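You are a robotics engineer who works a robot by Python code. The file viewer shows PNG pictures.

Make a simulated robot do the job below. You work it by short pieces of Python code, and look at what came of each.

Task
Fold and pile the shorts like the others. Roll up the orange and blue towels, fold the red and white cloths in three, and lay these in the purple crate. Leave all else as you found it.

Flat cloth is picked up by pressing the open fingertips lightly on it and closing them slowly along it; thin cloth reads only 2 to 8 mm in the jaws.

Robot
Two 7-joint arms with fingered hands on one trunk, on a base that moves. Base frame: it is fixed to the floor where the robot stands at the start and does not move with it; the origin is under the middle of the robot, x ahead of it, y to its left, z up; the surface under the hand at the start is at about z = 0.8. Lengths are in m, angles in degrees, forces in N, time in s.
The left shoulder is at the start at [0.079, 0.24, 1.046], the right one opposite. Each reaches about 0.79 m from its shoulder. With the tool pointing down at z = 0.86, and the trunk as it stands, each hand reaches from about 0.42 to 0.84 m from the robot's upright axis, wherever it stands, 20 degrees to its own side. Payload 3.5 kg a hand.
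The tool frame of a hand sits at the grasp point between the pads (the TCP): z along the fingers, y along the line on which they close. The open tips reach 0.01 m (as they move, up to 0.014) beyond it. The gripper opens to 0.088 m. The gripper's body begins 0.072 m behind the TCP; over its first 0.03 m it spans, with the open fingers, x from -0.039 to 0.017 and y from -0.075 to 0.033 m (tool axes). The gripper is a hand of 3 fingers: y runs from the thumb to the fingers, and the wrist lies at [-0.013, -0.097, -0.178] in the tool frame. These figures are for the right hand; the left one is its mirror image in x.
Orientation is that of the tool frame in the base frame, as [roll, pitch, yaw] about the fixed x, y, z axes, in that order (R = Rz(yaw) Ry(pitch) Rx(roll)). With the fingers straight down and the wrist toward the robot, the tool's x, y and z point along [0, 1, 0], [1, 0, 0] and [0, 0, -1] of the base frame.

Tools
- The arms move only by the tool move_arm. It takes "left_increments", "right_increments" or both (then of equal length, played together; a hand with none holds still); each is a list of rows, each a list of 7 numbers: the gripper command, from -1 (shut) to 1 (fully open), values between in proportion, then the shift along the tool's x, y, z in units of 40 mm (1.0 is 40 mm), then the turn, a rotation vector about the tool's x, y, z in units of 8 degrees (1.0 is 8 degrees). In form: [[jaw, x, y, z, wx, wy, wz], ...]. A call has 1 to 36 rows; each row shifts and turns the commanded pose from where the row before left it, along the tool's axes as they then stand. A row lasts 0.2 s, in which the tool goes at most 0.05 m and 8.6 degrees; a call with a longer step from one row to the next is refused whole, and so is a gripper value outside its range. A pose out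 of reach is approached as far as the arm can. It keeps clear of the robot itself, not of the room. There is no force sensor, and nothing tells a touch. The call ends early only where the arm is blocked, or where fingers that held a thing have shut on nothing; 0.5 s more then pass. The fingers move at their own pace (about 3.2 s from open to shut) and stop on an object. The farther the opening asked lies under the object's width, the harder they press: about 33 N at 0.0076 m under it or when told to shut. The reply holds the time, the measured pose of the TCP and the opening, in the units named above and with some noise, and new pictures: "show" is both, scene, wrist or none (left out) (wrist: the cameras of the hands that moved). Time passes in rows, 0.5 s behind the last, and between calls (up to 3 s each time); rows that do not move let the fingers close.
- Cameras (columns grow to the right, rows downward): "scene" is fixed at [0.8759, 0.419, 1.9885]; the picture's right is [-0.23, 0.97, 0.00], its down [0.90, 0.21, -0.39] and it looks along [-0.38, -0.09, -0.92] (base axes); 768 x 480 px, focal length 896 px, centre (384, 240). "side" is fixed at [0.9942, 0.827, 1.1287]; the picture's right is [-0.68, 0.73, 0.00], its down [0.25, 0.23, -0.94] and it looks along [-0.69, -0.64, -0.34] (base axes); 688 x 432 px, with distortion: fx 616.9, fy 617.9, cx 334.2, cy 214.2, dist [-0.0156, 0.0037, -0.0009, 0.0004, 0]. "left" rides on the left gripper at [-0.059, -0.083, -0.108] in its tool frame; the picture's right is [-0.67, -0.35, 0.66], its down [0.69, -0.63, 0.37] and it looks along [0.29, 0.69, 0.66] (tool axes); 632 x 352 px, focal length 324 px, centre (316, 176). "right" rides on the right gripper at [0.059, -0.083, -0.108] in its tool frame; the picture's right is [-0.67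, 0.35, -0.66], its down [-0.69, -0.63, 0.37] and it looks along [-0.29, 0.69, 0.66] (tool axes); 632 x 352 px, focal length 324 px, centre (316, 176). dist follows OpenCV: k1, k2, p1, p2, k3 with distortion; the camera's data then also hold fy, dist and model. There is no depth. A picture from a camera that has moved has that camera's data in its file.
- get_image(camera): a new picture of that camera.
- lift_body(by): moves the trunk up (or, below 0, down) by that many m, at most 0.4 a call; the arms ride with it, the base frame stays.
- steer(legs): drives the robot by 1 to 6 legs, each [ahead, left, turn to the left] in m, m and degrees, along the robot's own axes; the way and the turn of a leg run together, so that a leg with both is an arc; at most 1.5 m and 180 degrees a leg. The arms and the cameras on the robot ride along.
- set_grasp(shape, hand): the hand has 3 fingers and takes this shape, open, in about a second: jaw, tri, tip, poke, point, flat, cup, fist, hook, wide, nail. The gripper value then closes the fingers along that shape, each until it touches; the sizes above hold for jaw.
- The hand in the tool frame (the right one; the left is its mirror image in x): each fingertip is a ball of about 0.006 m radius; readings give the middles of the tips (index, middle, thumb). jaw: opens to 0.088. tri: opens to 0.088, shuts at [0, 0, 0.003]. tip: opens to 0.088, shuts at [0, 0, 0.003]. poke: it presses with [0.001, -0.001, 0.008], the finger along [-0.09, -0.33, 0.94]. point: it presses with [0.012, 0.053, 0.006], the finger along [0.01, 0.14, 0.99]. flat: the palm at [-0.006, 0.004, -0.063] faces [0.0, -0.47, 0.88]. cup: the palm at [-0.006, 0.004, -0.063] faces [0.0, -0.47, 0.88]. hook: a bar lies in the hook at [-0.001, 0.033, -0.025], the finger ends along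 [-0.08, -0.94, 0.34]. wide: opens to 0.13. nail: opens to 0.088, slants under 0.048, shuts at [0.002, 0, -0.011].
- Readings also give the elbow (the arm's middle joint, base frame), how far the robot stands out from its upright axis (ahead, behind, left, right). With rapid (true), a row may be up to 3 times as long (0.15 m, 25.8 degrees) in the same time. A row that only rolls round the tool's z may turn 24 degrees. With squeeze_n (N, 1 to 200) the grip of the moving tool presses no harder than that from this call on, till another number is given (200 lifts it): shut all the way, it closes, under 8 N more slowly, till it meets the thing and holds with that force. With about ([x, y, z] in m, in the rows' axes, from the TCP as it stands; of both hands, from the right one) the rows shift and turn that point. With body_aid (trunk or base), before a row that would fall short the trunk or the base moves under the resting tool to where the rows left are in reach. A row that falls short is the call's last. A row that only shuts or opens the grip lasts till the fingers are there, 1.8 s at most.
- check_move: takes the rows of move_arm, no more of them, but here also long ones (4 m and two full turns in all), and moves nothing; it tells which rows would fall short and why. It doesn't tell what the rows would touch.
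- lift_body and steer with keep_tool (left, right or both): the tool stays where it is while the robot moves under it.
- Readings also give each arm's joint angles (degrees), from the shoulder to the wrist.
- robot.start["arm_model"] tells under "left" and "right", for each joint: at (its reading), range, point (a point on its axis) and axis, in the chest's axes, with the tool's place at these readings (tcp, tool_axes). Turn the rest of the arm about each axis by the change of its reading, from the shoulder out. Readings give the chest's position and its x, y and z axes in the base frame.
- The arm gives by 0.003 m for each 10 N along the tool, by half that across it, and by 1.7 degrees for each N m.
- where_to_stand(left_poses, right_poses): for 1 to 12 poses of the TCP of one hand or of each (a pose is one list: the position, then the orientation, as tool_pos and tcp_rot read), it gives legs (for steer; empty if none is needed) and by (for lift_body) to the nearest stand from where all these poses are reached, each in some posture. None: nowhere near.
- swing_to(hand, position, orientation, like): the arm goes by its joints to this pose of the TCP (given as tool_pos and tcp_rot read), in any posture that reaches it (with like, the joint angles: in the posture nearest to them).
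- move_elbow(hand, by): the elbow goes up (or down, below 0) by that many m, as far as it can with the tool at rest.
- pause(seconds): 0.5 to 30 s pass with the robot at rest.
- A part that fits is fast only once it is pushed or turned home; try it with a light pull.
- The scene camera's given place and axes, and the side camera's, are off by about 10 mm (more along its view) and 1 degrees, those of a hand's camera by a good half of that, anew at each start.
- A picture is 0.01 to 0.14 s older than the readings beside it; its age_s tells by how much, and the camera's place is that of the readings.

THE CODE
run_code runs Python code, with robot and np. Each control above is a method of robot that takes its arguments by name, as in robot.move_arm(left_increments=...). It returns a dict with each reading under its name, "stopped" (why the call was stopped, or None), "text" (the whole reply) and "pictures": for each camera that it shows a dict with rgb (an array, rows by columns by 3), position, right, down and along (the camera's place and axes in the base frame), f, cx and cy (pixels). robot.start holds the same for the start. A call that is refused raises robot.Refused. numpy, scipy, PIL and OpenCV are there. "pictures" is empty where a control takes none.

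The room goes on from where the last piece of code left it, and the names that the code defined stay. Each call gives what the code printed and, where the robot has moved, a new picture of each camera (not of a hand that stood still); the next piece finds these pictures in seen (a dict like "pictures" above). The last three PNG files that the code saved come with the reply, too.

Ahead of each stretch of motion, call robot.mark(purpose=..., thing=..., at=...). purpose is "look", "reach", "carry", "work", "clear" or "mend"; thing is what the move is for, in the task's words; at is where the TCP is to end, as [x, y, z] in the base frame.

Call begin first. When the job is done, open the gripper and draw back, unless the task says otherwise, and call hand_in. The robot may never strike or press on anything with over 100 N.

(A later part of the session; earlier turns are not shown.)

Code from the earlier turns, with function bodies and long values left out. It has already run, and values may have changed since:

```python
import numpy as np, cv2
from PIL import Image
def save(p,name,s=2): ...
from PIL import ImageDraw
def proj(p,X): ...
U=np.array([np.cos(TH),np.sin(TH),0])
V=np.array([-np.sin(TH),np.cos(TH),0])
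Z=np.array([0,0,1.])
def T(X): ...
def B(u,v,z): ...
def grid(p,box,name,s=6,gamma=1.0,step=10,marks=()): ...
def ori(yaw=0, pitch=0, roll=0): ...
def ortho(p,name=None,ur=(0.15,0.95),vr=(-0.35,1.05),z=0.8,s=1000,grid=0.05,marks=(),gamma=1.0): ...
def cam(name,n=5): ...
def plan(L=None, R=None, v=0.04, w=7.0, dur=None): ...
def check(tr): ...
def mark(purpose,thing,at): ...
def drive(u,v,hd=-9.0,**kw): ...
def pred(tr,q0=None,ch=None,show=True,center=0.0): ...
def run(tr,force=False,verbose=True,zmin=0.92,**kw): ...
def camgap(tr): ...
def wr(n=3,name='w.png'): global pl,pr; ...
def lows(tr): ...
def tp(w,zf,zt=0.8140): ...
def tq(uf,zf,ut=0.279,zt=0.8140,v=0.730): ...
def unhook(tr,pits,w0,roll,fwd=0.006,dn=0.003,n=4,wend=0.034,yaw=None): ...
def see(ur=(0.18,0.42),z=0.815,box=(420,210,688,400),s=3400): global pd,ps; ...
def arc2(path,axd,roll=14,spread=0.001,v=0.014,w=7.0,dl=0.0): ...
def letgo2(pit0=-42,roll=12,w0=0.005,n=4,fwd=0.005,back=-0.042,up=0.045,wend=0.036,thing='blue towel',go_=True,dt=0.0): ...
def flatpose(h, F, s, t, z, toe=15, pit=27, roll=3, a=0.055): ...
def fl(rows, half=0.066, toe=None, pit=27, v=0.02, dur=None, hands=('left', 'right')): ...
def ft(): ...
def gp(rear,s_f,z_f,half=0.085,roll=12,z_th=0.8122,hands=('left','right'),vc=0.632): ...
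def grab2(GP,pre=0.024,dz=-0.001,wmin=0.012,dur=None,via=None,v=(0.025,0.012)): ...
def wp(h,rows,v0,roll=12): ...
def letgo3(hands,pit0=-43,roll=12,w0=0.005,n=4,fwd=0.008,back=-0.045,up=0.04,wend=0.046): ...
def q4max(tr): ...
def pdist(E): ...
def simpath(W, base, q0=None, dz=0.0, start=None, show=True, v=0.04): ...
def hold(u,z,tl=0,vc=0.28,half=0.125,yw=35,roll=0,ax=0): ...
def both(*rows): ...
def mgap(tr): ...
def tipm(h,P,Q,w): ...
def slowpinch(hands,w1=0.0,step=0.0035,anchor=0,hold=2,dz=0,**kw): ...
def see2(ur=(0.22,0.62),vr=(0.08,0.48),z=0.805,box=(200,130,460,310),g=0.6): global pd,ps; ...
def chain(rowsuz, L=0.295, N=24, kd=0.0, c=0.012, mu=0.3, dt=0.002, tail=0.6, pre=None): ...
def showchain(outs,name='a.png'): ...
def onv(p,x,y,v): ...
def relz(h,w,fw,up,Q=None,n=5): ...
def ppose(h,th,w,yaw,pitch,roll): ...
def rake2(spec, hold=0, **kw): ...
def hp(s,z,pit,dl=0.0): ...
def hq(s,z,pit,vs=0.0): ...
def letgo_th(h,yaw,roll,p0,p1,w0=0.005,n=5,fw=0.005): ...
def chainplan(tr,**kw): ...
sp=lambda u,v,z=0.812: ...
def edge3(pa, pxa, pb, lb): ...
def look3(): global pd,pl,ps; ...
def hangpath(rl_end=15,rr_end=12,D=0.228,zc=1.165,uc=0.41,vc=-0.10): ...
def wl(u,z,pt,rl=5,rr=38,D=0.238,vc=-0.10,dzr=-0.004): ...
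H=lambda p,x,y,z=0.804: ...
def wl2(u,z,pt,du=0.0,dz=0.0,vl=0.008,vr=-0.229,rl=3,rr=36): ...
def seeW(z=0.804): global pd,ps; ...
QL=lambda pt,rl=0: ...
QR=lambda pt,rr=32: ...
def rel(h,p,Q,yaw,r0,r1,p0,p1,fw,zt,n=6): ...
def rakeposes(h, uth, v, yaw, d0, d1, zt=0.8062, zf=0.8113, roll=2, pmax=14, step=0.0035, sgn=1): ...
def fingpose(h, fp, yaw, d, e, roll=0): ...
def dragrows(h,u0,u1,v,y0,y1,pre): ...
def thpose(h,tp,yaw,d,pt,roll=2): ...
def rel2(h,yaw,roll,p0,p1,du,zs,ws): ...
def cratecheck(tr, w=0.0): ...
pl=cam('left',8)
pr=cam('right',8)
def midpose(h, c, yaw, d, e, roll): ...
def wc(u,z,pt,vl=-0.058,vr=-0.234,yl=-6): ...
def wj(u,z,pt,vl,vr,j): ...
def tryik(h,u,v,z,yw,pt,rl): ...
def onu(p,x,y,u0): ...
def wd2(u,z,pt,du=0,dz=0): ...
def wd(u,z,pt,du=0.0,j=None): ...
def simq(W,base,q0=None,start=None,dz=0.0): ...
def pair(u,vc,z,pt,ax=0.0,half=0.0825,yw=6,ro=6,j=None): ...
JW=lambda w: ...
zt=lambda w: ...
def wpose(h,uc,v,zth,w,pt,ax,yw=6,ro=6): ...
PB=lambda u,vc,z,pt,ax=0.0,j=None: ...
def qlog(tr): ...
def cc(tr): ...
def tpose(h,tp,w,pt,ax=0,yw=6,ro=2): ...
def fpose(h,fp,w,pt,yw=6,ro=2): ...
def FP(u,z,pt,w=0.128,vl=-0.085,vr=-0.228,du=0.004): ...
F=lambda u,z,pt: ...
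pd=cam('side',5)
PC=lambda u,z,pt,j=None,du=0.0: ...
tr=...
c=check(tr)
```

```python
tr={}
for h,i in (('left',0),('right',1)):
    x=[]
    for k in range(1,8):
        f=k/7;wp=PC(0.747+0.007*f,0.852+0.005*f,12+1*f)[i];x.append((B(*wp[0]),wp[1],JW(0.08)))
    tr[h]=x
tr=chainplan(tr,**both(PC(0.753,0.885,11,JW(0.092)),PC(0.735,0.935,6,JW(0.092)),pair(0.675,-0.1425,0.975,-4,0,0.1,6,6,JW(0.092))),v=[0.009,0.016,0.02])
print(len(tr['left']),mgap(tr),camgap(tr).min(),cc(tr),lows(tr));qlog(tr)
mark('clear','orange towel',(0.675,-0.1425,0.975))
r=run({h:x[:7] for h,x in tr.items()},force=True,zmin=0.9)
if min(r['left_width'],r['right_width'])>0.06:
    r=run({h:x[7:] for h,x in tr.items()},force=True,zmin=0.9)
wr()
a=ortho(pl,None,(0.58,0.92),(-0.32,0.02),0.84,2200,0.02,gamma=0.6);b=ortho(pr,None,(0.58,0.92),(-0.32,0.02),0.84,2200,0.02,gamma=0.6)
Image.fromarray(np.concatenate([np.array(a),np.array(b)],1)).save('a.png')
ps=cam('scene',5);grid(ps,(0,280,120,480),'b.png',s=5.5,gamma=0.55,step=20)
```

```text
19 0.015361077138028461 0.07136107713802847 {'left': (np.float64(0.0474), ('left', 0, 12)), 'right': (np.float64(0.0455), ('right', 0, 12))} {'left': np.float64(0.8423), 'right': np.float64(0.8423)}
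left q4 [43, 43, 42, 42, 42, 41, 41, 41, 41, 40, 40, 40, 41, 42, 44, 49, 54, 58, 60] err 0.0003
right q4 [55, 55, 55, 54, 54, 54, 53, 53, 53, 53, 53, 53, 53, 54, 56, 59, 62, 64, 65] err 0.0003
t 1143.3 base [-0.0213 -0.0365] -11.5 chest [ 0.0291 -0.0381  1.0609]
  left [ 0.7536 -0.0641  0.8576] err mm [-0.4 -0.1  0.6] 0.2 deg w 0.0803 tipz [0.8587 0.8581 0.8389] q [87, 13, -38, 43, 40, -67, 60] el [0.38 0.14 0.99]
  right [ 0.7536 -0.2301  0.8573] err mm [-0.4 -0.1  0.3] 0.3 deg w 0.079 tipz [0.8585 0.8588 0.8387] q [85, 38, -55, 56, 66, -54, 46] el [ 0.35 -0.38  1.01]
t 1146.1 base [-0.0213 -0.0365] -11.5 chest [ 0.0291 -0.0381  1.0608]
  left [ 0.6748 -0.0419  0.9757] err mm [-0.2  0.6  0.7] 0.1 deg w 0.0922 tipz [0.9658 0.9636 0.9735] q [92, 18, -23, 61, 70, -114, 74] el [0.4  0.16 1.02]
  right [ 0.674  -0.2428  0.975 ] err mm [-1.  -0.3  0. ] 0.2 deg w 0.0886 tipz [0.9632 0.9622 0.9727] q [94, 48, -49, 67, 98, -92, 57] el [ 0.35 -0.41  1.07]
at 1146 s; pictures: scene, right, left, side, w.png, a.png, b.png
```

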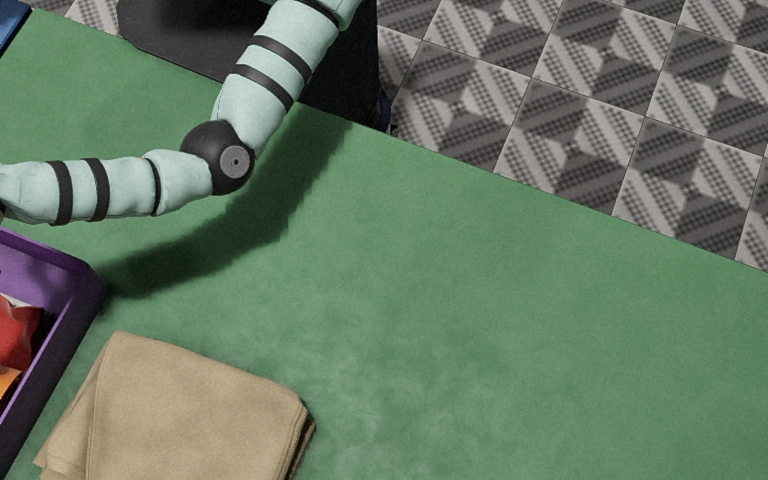

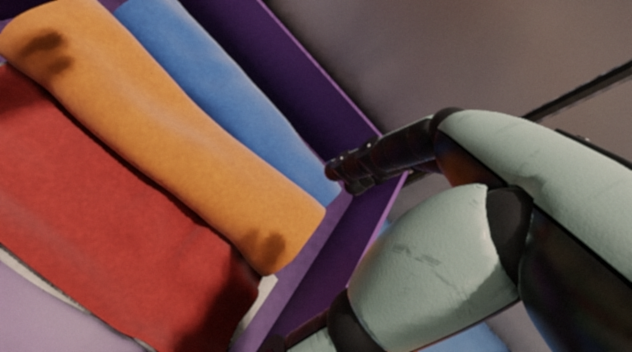

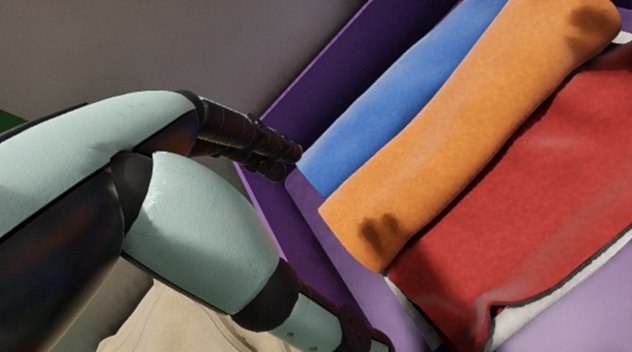

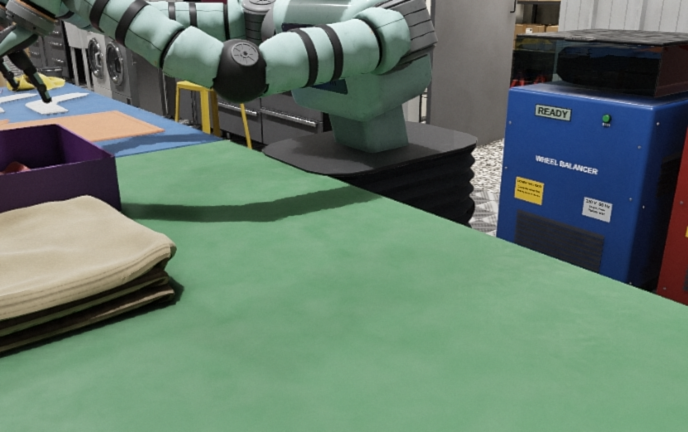

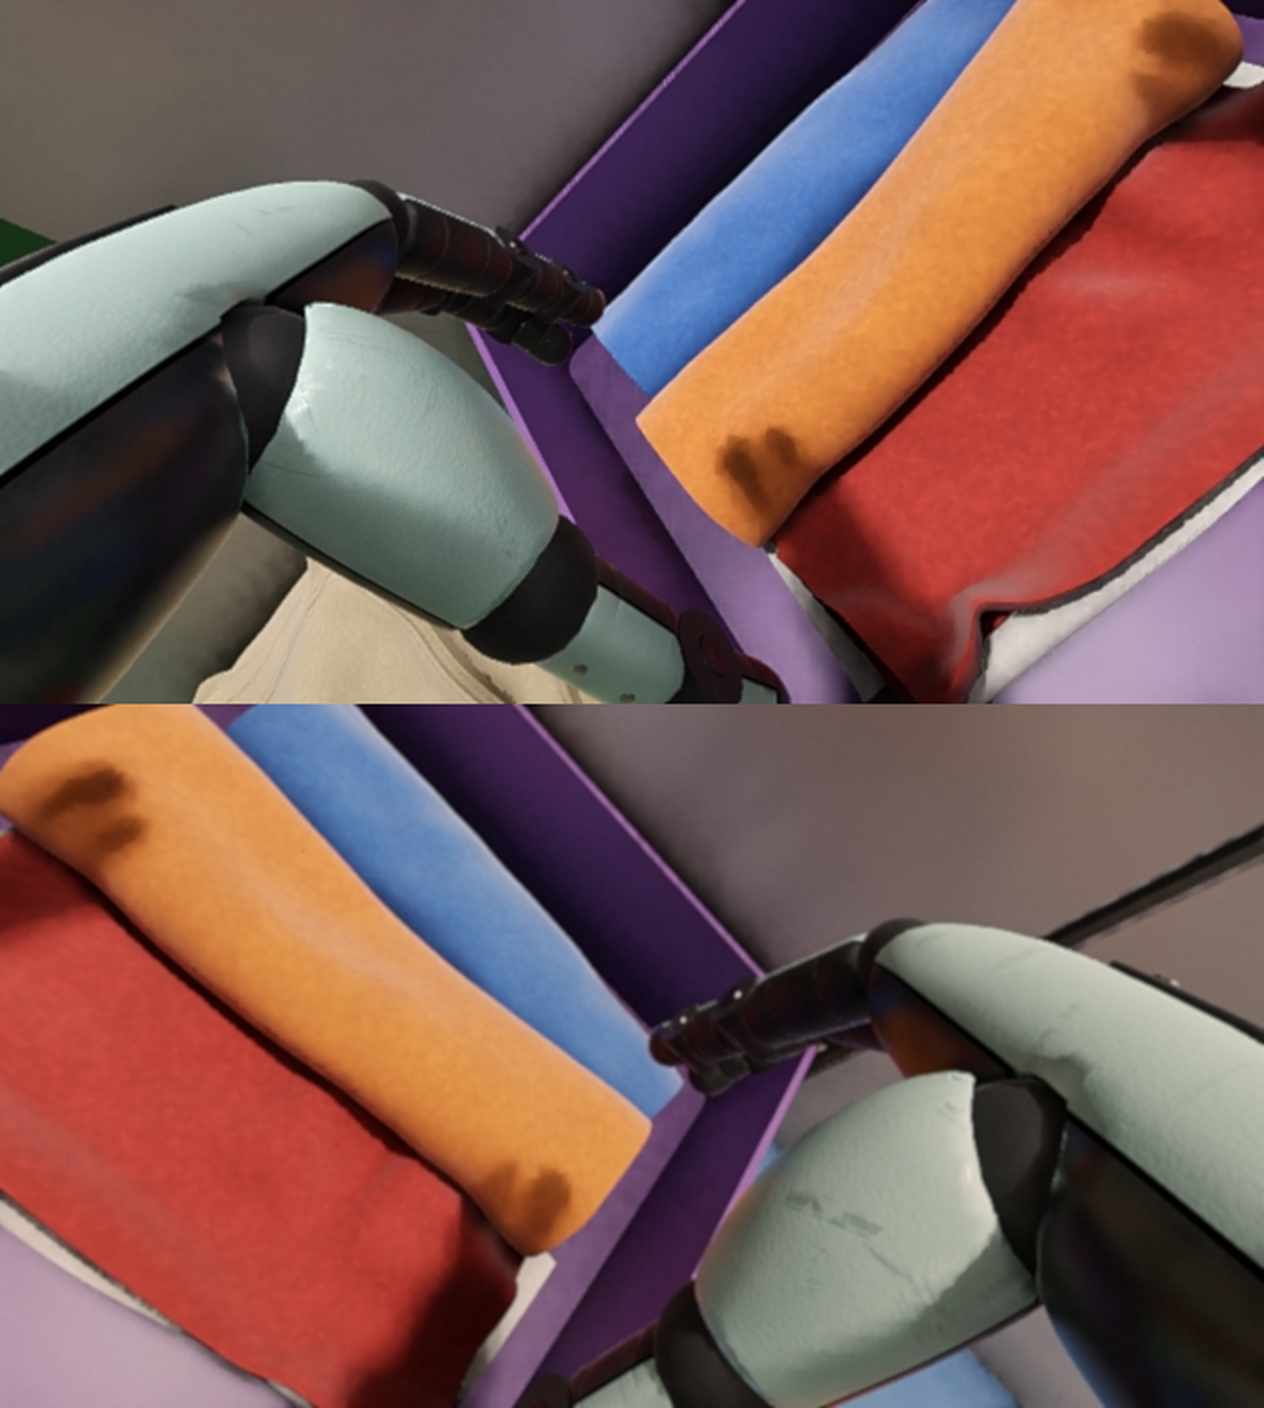

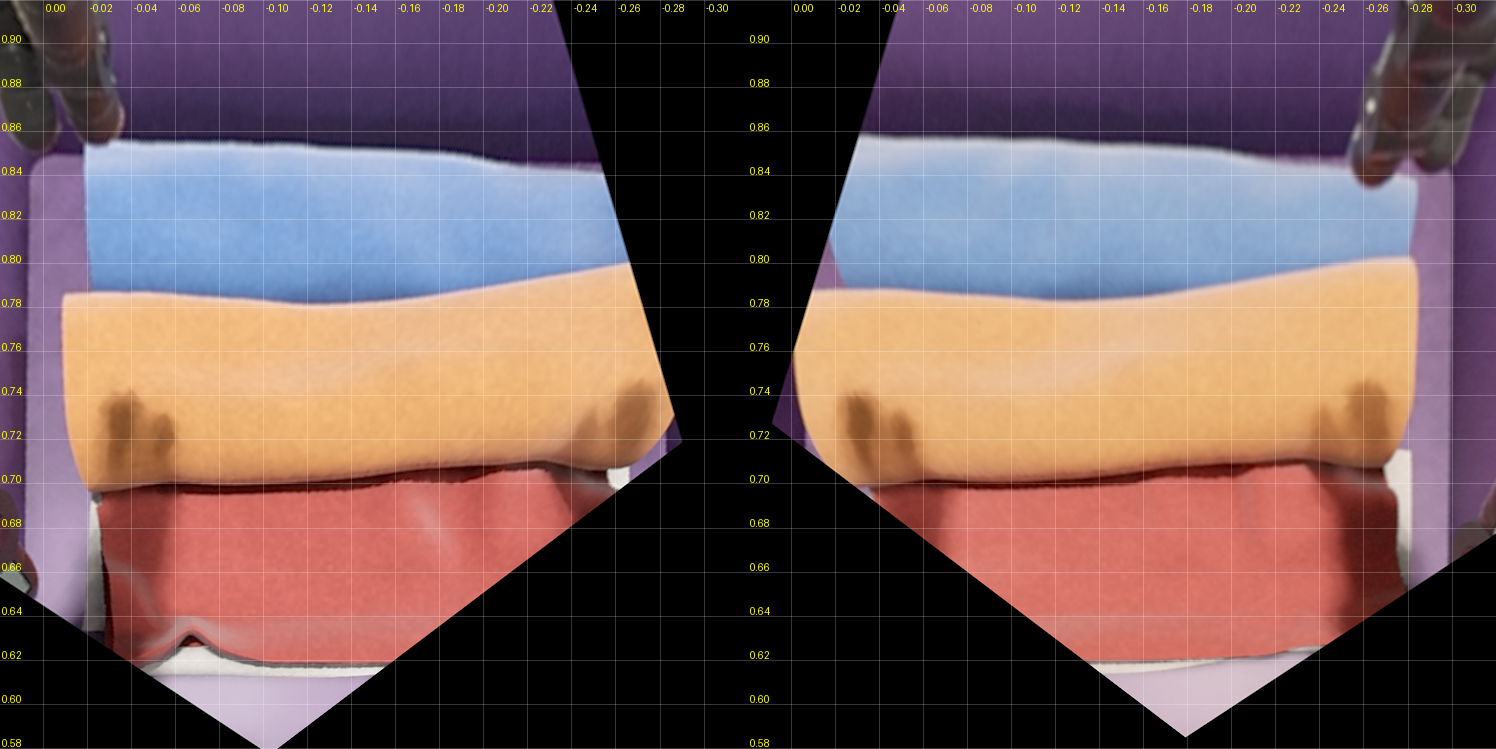

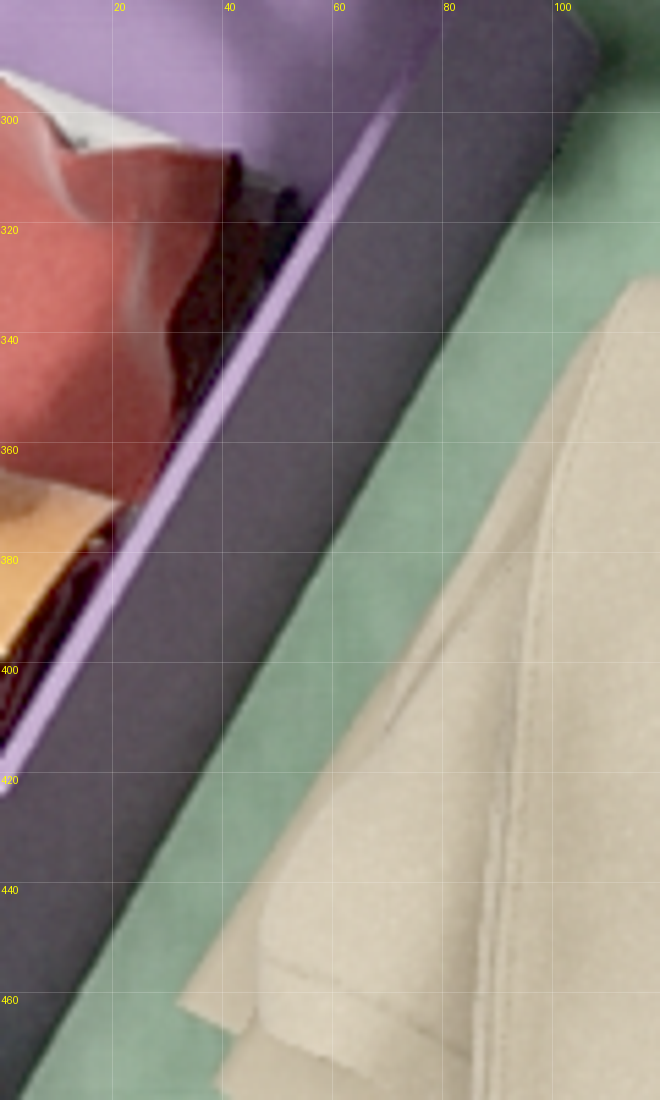

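```python
tr=plan(L=[((0.645,0.15,0.985),ori(-6,0,-6),JW(0.092))],R=[((0.50,-0.25,1.0),ori(4,5,6),JW(0.092))],v=0.026)
print(len(tr['left']),mgap(tr),cc(tr));pred(tr)
mark('look','towels and cloths in the crate',(0.645,0.15,0.985))
r=run(tr,force=True,zmin=0.9)
pl=cam('left',10);save(pl['rgb'],'w.png')
# view of the plane of the rolls' left ends
def vplane(p,v,ur,zr,s,name,gamma=0.55):
    us=np.arange(ur[1],ur[0],-1/s);zs=np.arange(zr[1],zr[0],-1/s);Uu,Zz=np.meshgrid(us,zs)
    uv=np.nan_to_num(proj(p,Uu[...,None]*U+v*V+Zz[...,None]*Z),nan=-100).clip(-1000,3000).astype(np.float32)
    im=cv2.remap(p['rgb'],uv[...,0],uv[...,1],cv2.INTER_CUBIC);im=(255*(im/255.)**gamma).astype(np.uint8)
    I=Image.fromarray(im);D=ImageDraw.Draw(I,'RGBA')
    for x in np.arange(ur[0],ur[1],0.02): c=(ur[1]-x)*s;D.line([(c,0),(c,I.size[1])],fill=(255,255,255,55));D.text((c+2,2),'%.2f'%x,fill=(255,255,0,255))
    for z in np.arange(zr[0],zr[1],0.02): c=(zr[1]-z)*s;D.line([(0,c),(I.size[0],c)],fill=(255,255,255,55));D.text((2,c-11),'%.2f'%z,fill=(255,255,0,255))
    I.save(name)
vplane(pl,-0.013,(0.60,0.90),(0.78,0.92),4500,'a.png')
ortho(pl,'b.png',(0.58,0.92),(0.0,0.40),0.85,2600,0.02,gamma=0.9)
```

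```text
12 0.0654066135276734 {'left': (np.float64(0.0783), ('left', 3, 1)), 'right': (np.float64(0.0891), ('near', 4, 2))}
 pred left q [73, 40, -9, 88, 85, -124, 69] el end [0.37 0.3  0.97] min z 0.97 v 0.16..0.30 err 0.0002
 pred right q [84, 77, -45, 123, 98, -92, 89] el end [ 0.25 -0.53  1.09] min z 1.07 v -0.53..-0.41 err 0.0002
t 1149.3 base [-0.0213 -0.0365] -11.5 chest [ 0.028  -0.0376  1.0609]
  left [0.6441 0.1503 0.9852] err mm [-0.9  0.3  0.2] 0.2 deg w 0.0922 tipz [0.979  0.9768 0.9792] q [73, 40, -10, 88, 86, -124, 70] el [0.36 0.31 0.97]
  right [ 0.4987 -0.2495  1.0003] err mm [-1.3  0.5  0.3] 0.1 deg w 0.0886 tipz [0.9962 0.9957 0.9895] q [86, 79, -47, 124, 98, -90, 89] el [ 0.24 -0.53  1.1 ]
at 1149 s; pictures: scene, right, left, side, w.png, a.png, b.png
```

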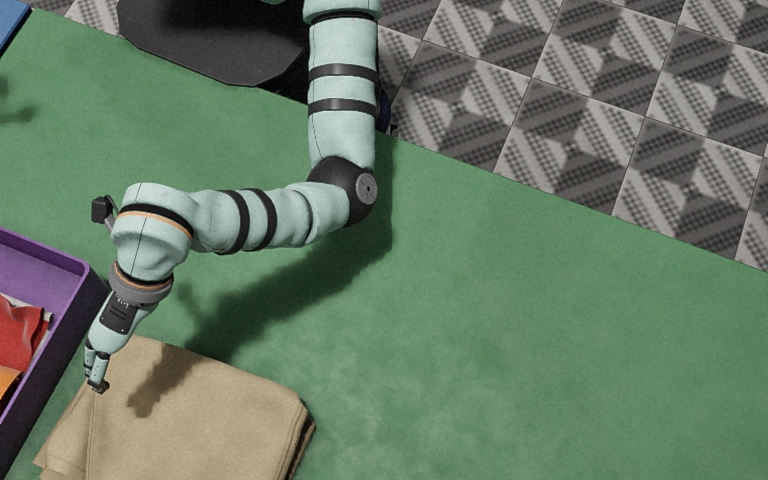

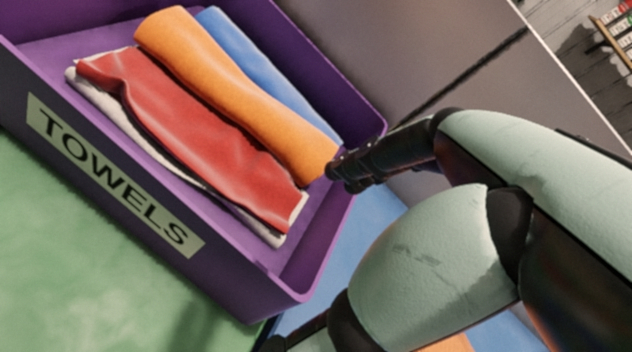

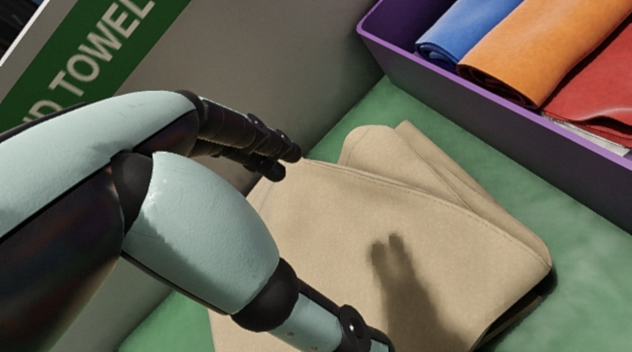

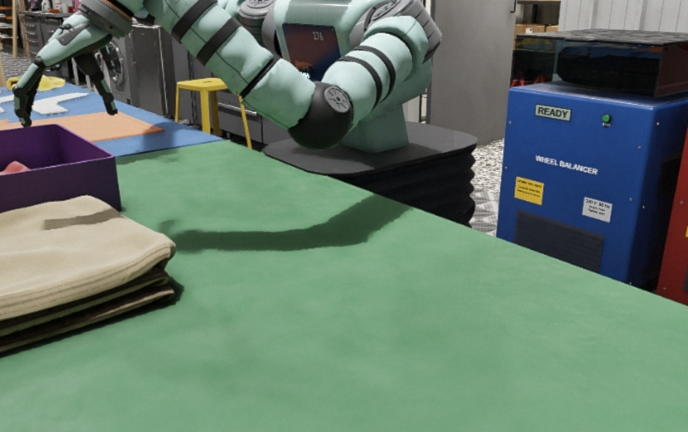

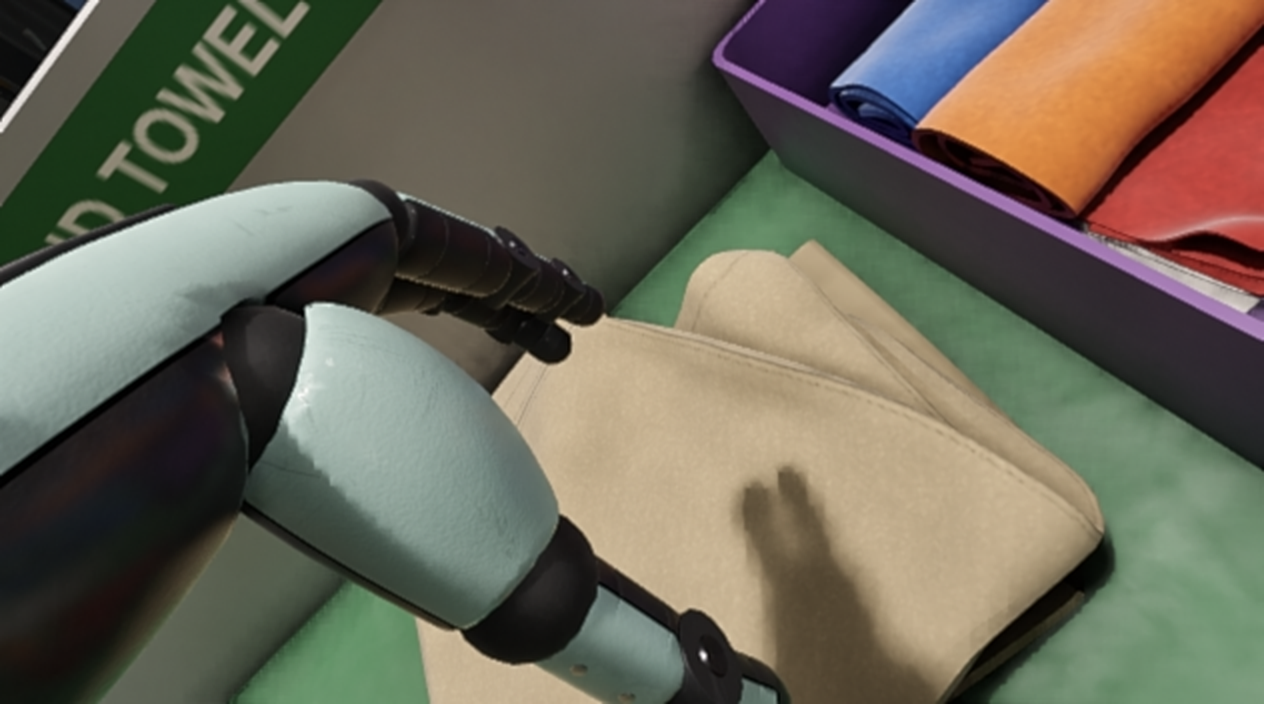

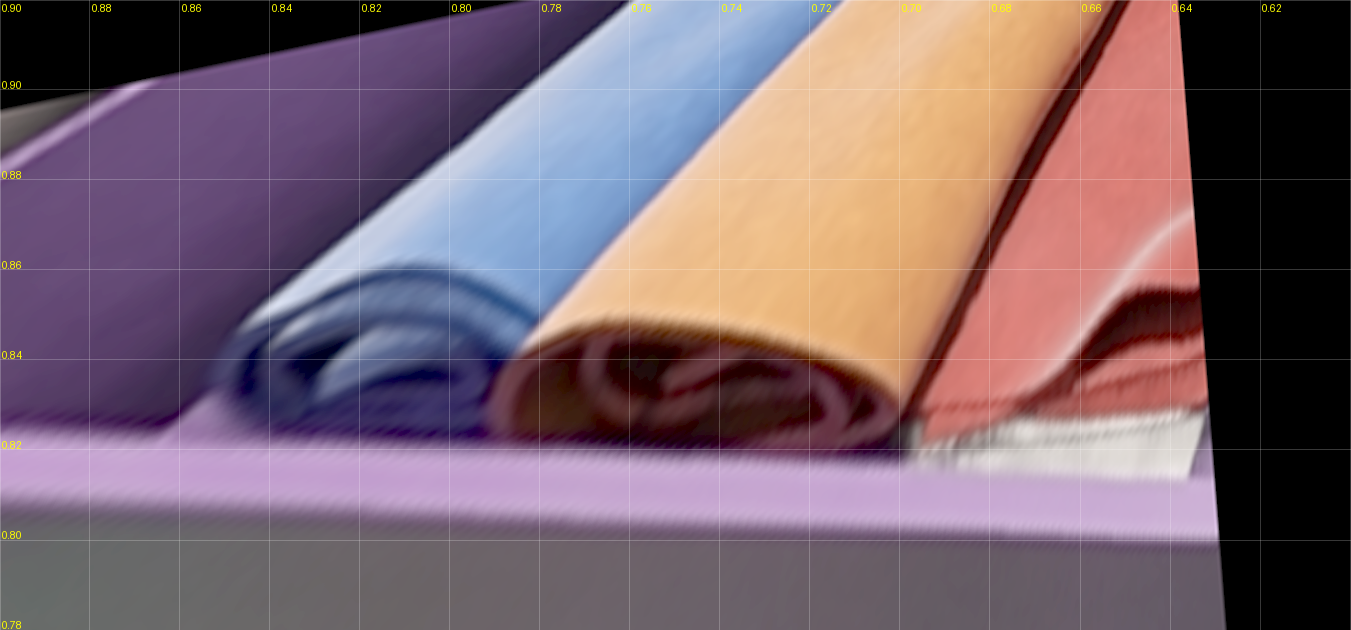

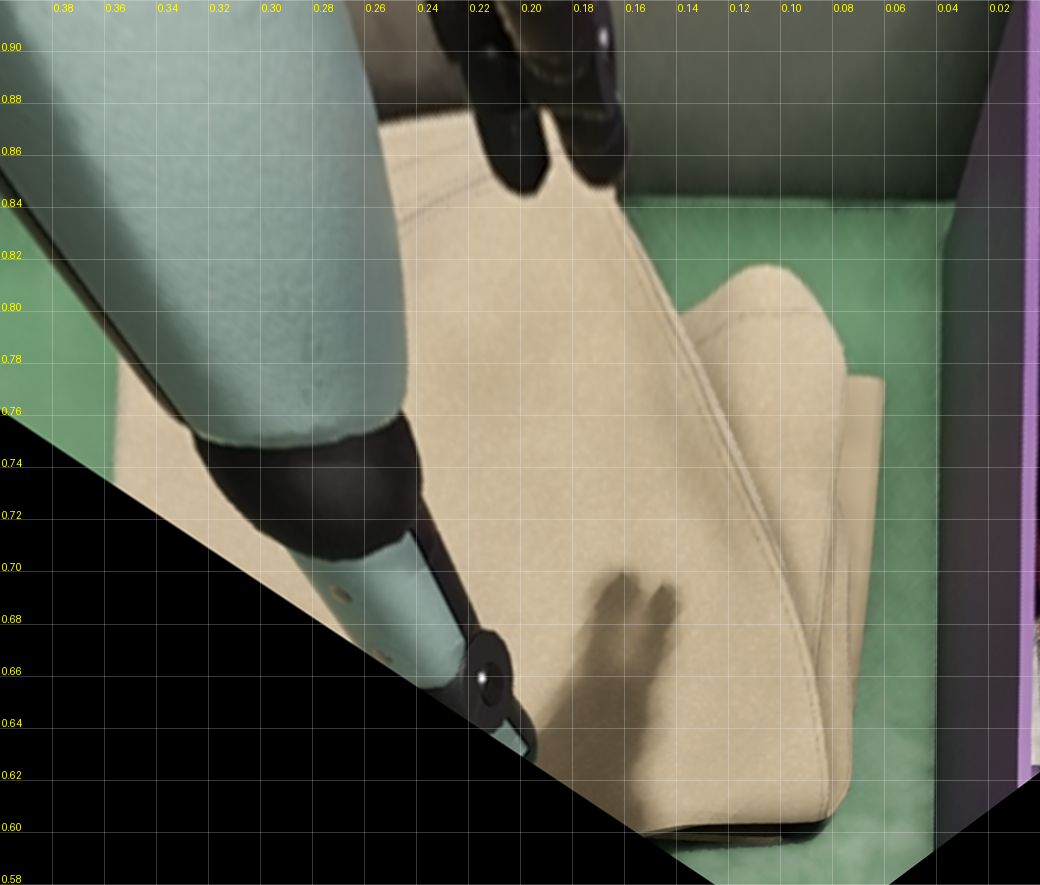

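```python
prev=pr;pr2=cam('right',8)
ortho(pr2,'a.png',(0.58,0.94),(-0.32,0.02),0.84,3000,0.02,gamma=0.7)
def edges(p,v,z=0.84):
    us=np.arange(0.66,0.92,0.0005);uv=proj(p,us[:,None]*U+v*V+z*Z).astype(np.float32)
    c=cv2.remap(p['rgb'],uv[None,:,0],uv[None,:,1],cv2.INTER_LINEAR)[0].astype(float)
    o=(c[:,1]/(c[:,0]+1)>0.45)&(c[:,2]/(c[:,0]+1)<0.55)&(c[:,0]>50);b=(c[:,2]>c[:,0]*1.25)&(c[:,1]>c[:,0]*1.05)
    return (us[o].min(),us[o].max()) if o.any() else None,(us[b].min(),us[b].max()) if b.any() else None
from scipy.optimize import least_squares
for v in (-0.06,-0.10,-0.15,-0.20,-0.24):
    L=[];Bl=[]
    for p in (prev,pr2):
        c=T(p['position']);e,b=edges(p,v)
        if e: L+=[(c[0],c[2],e[0],-1),(c[0],c[2],e[1],1)]
        if b: Bl.append((c[0],c[2],b[1],1))
    def res(x,L):
        out=[]
        for cu,cz,u,s in L:
            d=np.array([u-cu,0.84-cz]);d/=np.linalg.norm(d);n=np.array([-d[1],d[0]])
            out.append(n@(np.array(x[:2])-[u,0.84])+s*np.hypot(n[0]*x[2],n[1]*x[3]))
        return np.array(out)*1000
    s=least_squares(res,[0.745,0.84,0.04,0.022],args=(L,));print(v,[round(l[2],3) for l in L],'orange centre',s.x[:2].round(3),'size',(2*s.x[2:]).round(3),'blue far',[round(l[2],3) for l in Bl])
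```

```text
-0.06 [np.float64(0.708), np.float64(0.785), np.float64(0.703), np.float64(0.785)] orange centre [0.748 0.836] size [0.077 0.027] blue far [np.float64(0.851), np.float64(0.847)]
-0.1 [np.float64(0.705), np.float64(0.782), np.float64(0.704), np.float64(0.781)] orange centre [0.745 0.839] size [ 0.078 -0.   ] blue far [np.float64(0.849), np.float64(0.841)]
-0.15 [np.float64(0.709), np.float64(0.781), np.float64(0.713), np.float64(0.763)] orange centre [0.748 0.833] size [ 0.066 -0.   ] blue far [np.float64(0.848), np.float64(0.836)]
-0.2 [np.float64(0.714), np.float64(0.787), np.float64(0.72), np.float64(0.78)] orange centre [0.75  0.841] size [ 0.069 -0.   ] blue far [np.float64(0.846), np.float64(0.832)]
-0.24 [np.float64(0.723), np.float64(0.795), np.float64(0.692), np.float64(0.803)] orange centre [0.769 0.817] size [0.059 0.083] blue far [np.float64(0.841), np.float64(0.832)]
at 1149 s; pictures: a.png
```

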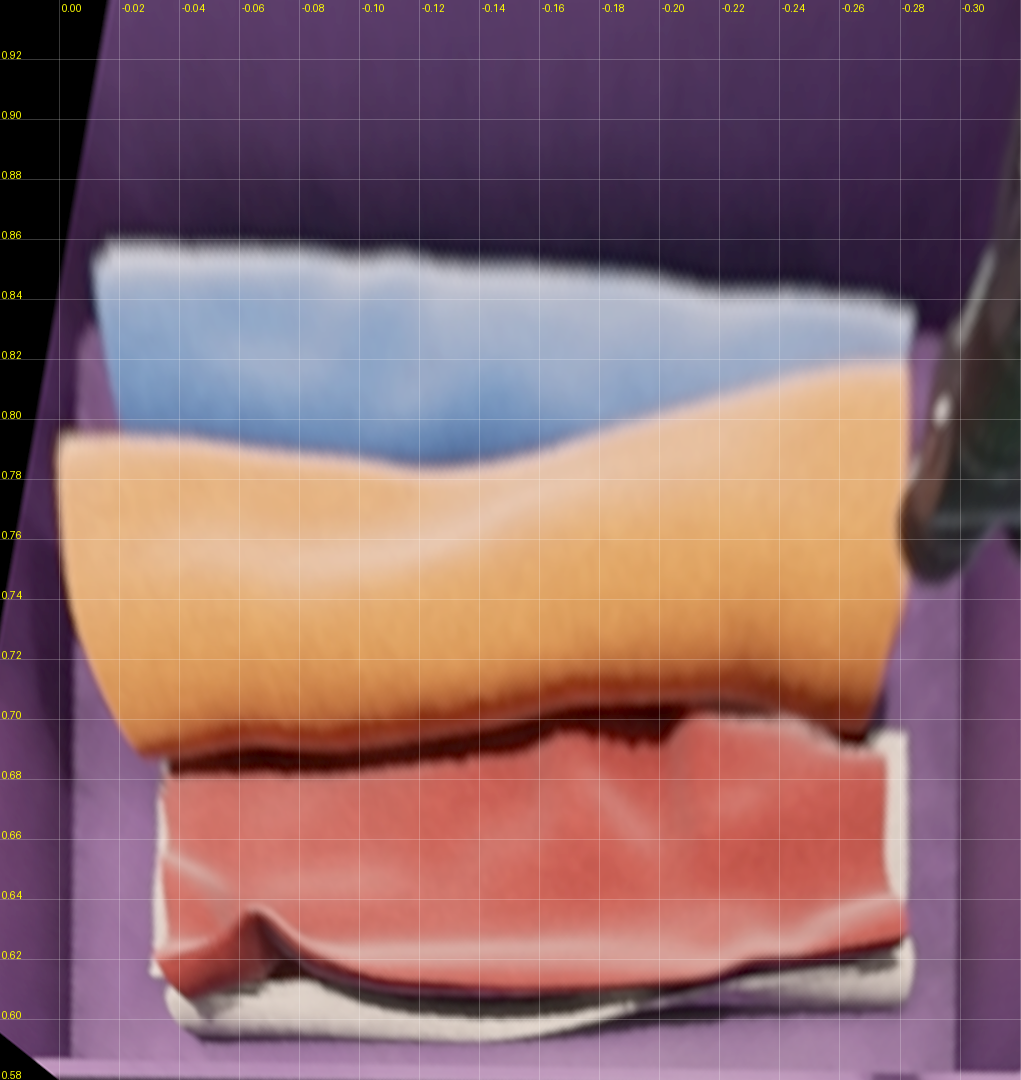

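```python
tr=plan(L=[((0.48,0.16,1.005),ori(-4,5,-6),1.0)],R=[((0.48,-0.25,1.005),None,1.0)],v=0.026)
print(len(tr['left']),mgap(tr),q4max(tr));pred(tr)
mark('clear','purple crate',(0.48,0.16,1.005))
r=run(tr,force=True,zmin=0.9)
wr(6)
s0=robot.start['pictures']
Image.fromarray(np.concatenate([s0['scene']['rgb'],cam('scene',3)['rgb']],0)).save('a.png')
Image.fromarray(np.concatenate([s0['side']['rgb'],cam('side',3)['rgb']],0)).save('b.png')
```

```text
11 0.26801549669051816 {'left': np.float64(130.6), 'right': np.float64(126.8)}
 pred left q [60, 62, -7, 131, 111, -133, 106] el end [0.3  0.41 0.99] min z 0.96 v 0.31..0.41 err 0.0001
 pred right q [86, 81, -46, 127, 99, -91, 91] el end [ 0.23 -0.53  1.11] min z 1.10 v -0.53..-0.53 err 0.0001
t 1152.7 base [-0.0213 -0.0365] -11.5 chest [ 0.0272 -0.0373  1.0613]
  left [0.4795 0.1602 1.0044] err mm [-0.5  0.2 -0.6] 0.3 deg w 0.1296 tipz [1.0169 1.0137 1.0059] q [60, 62, -8, 131, 111, -132, 107] el [0.3  0.41 0.99]
  right [ 0.4792 -0.2501  1.0048] err mm [-0.8 -0.1 -0.2] 0.1 deg w 0.1293 tipz [1.017  1.0151 1.0051] q [86, 82, -46, 127, 100, -91, 91] el [ 0.23 -0.53  1.11]
at 1153 s; pictures: scene, right, left, side, w.png, a.png, b.png
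```

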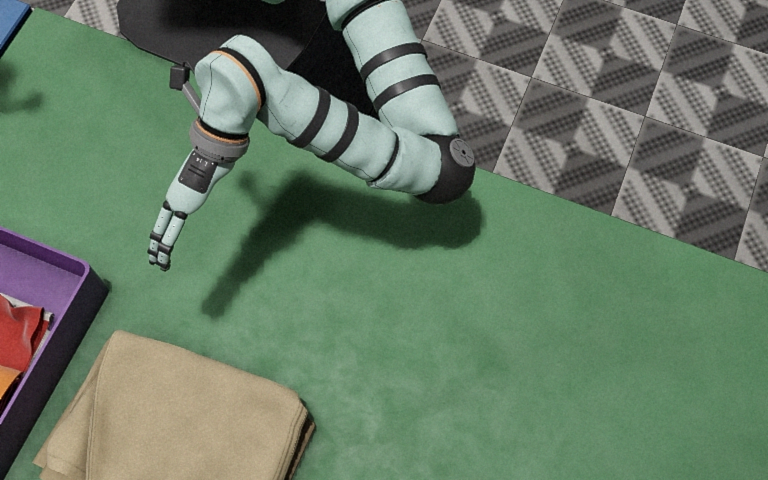

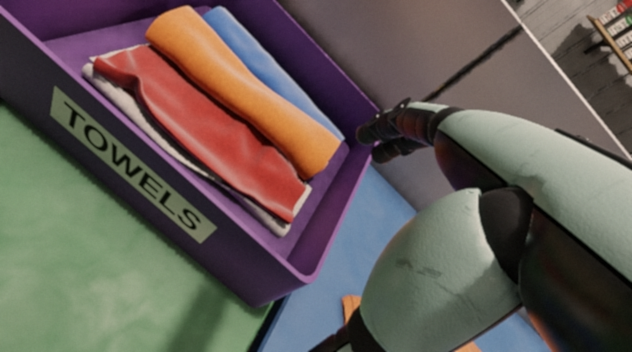

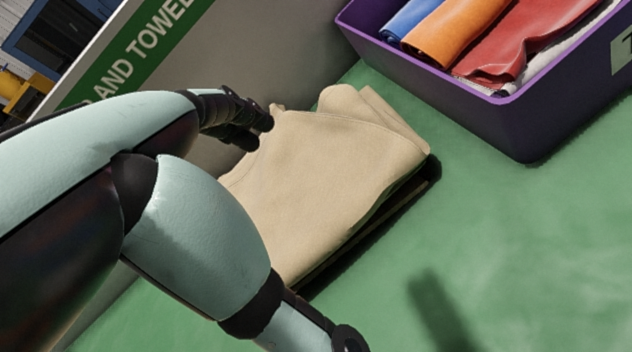

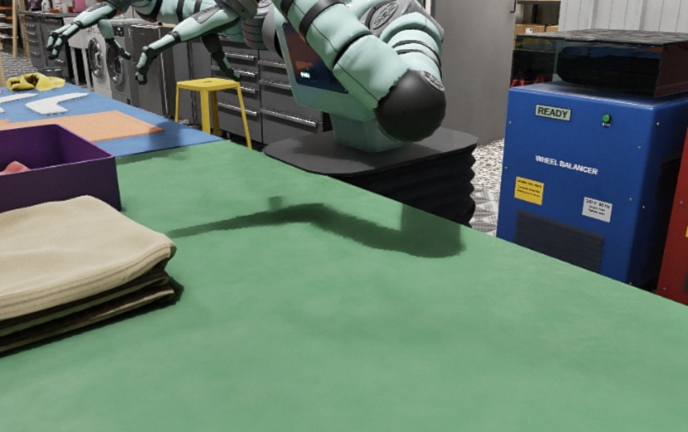

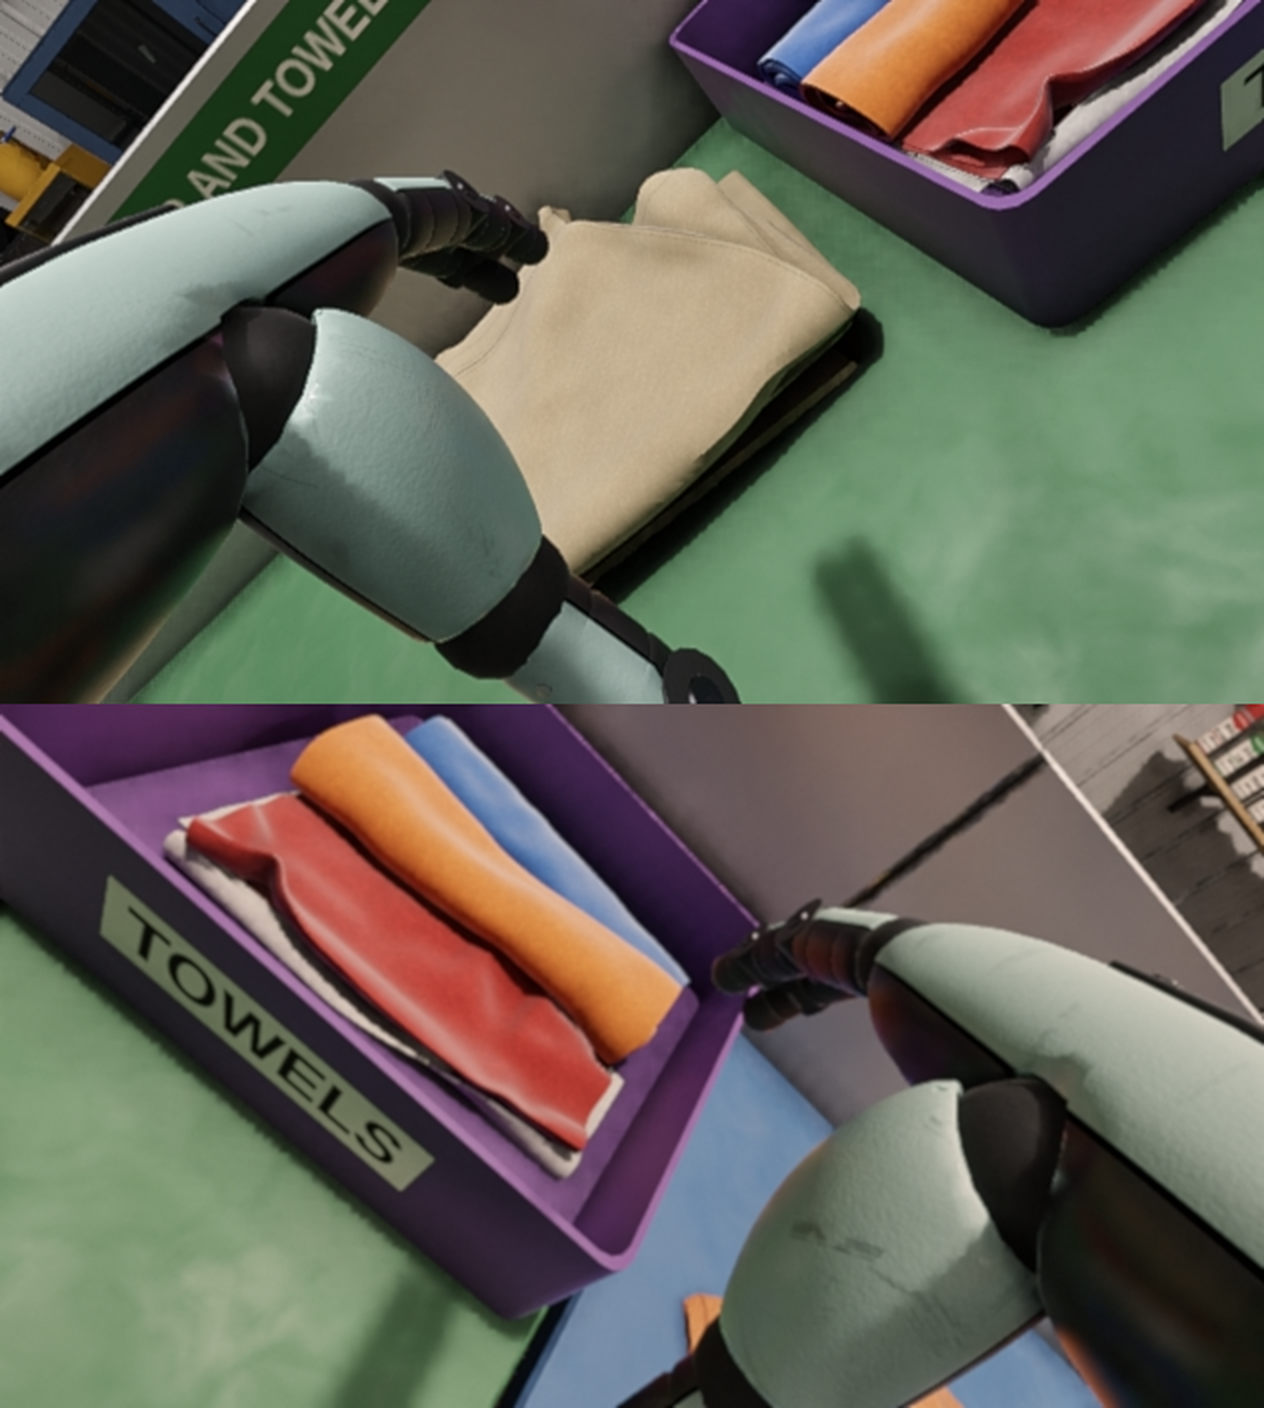

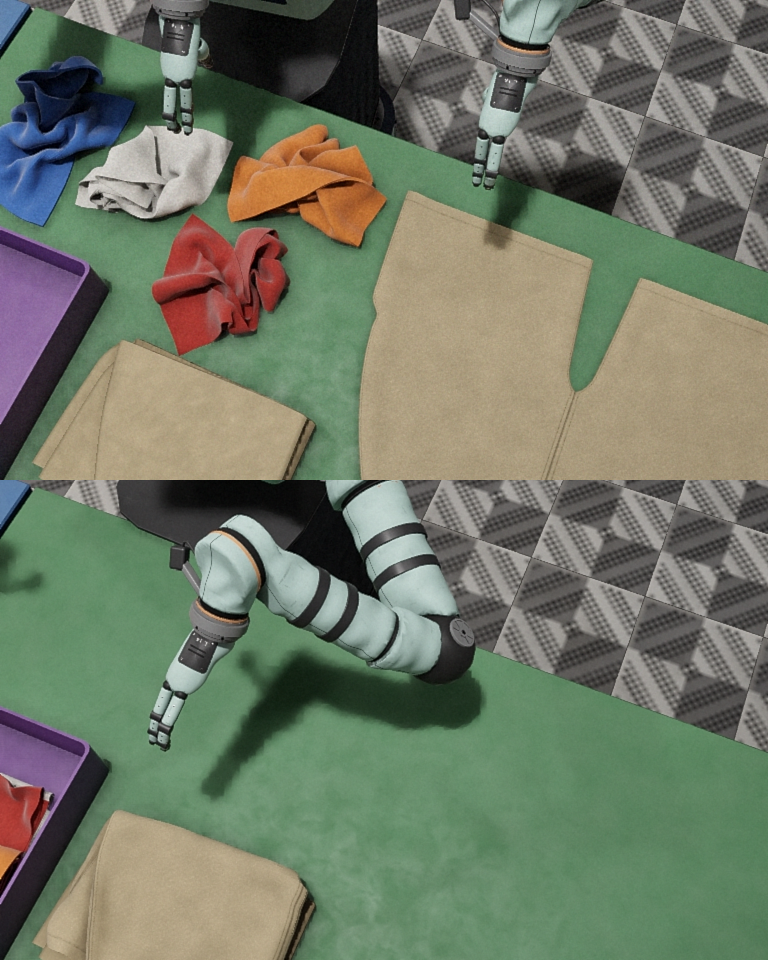

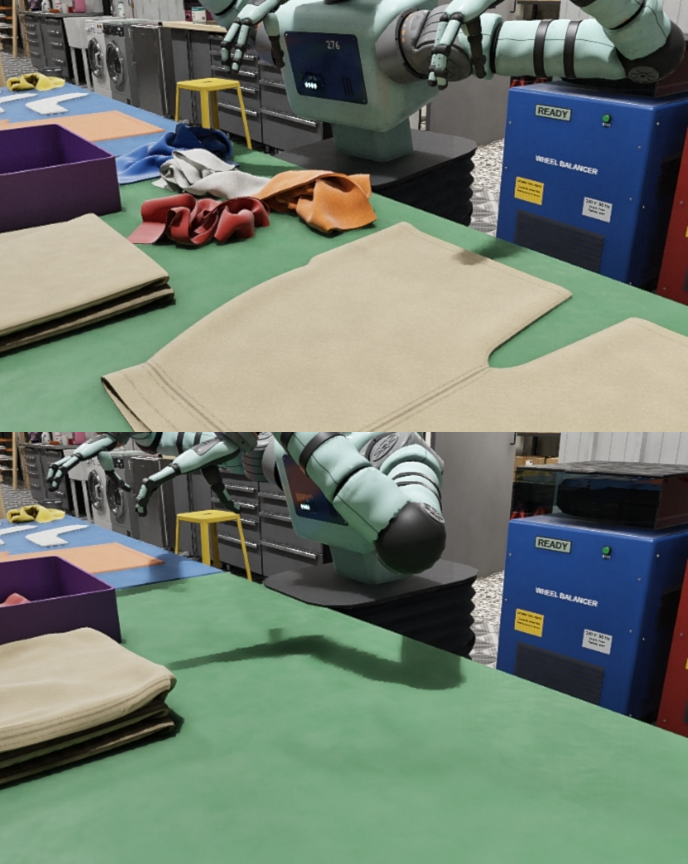

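Request:
hand_in()

```text
Handed in.
```

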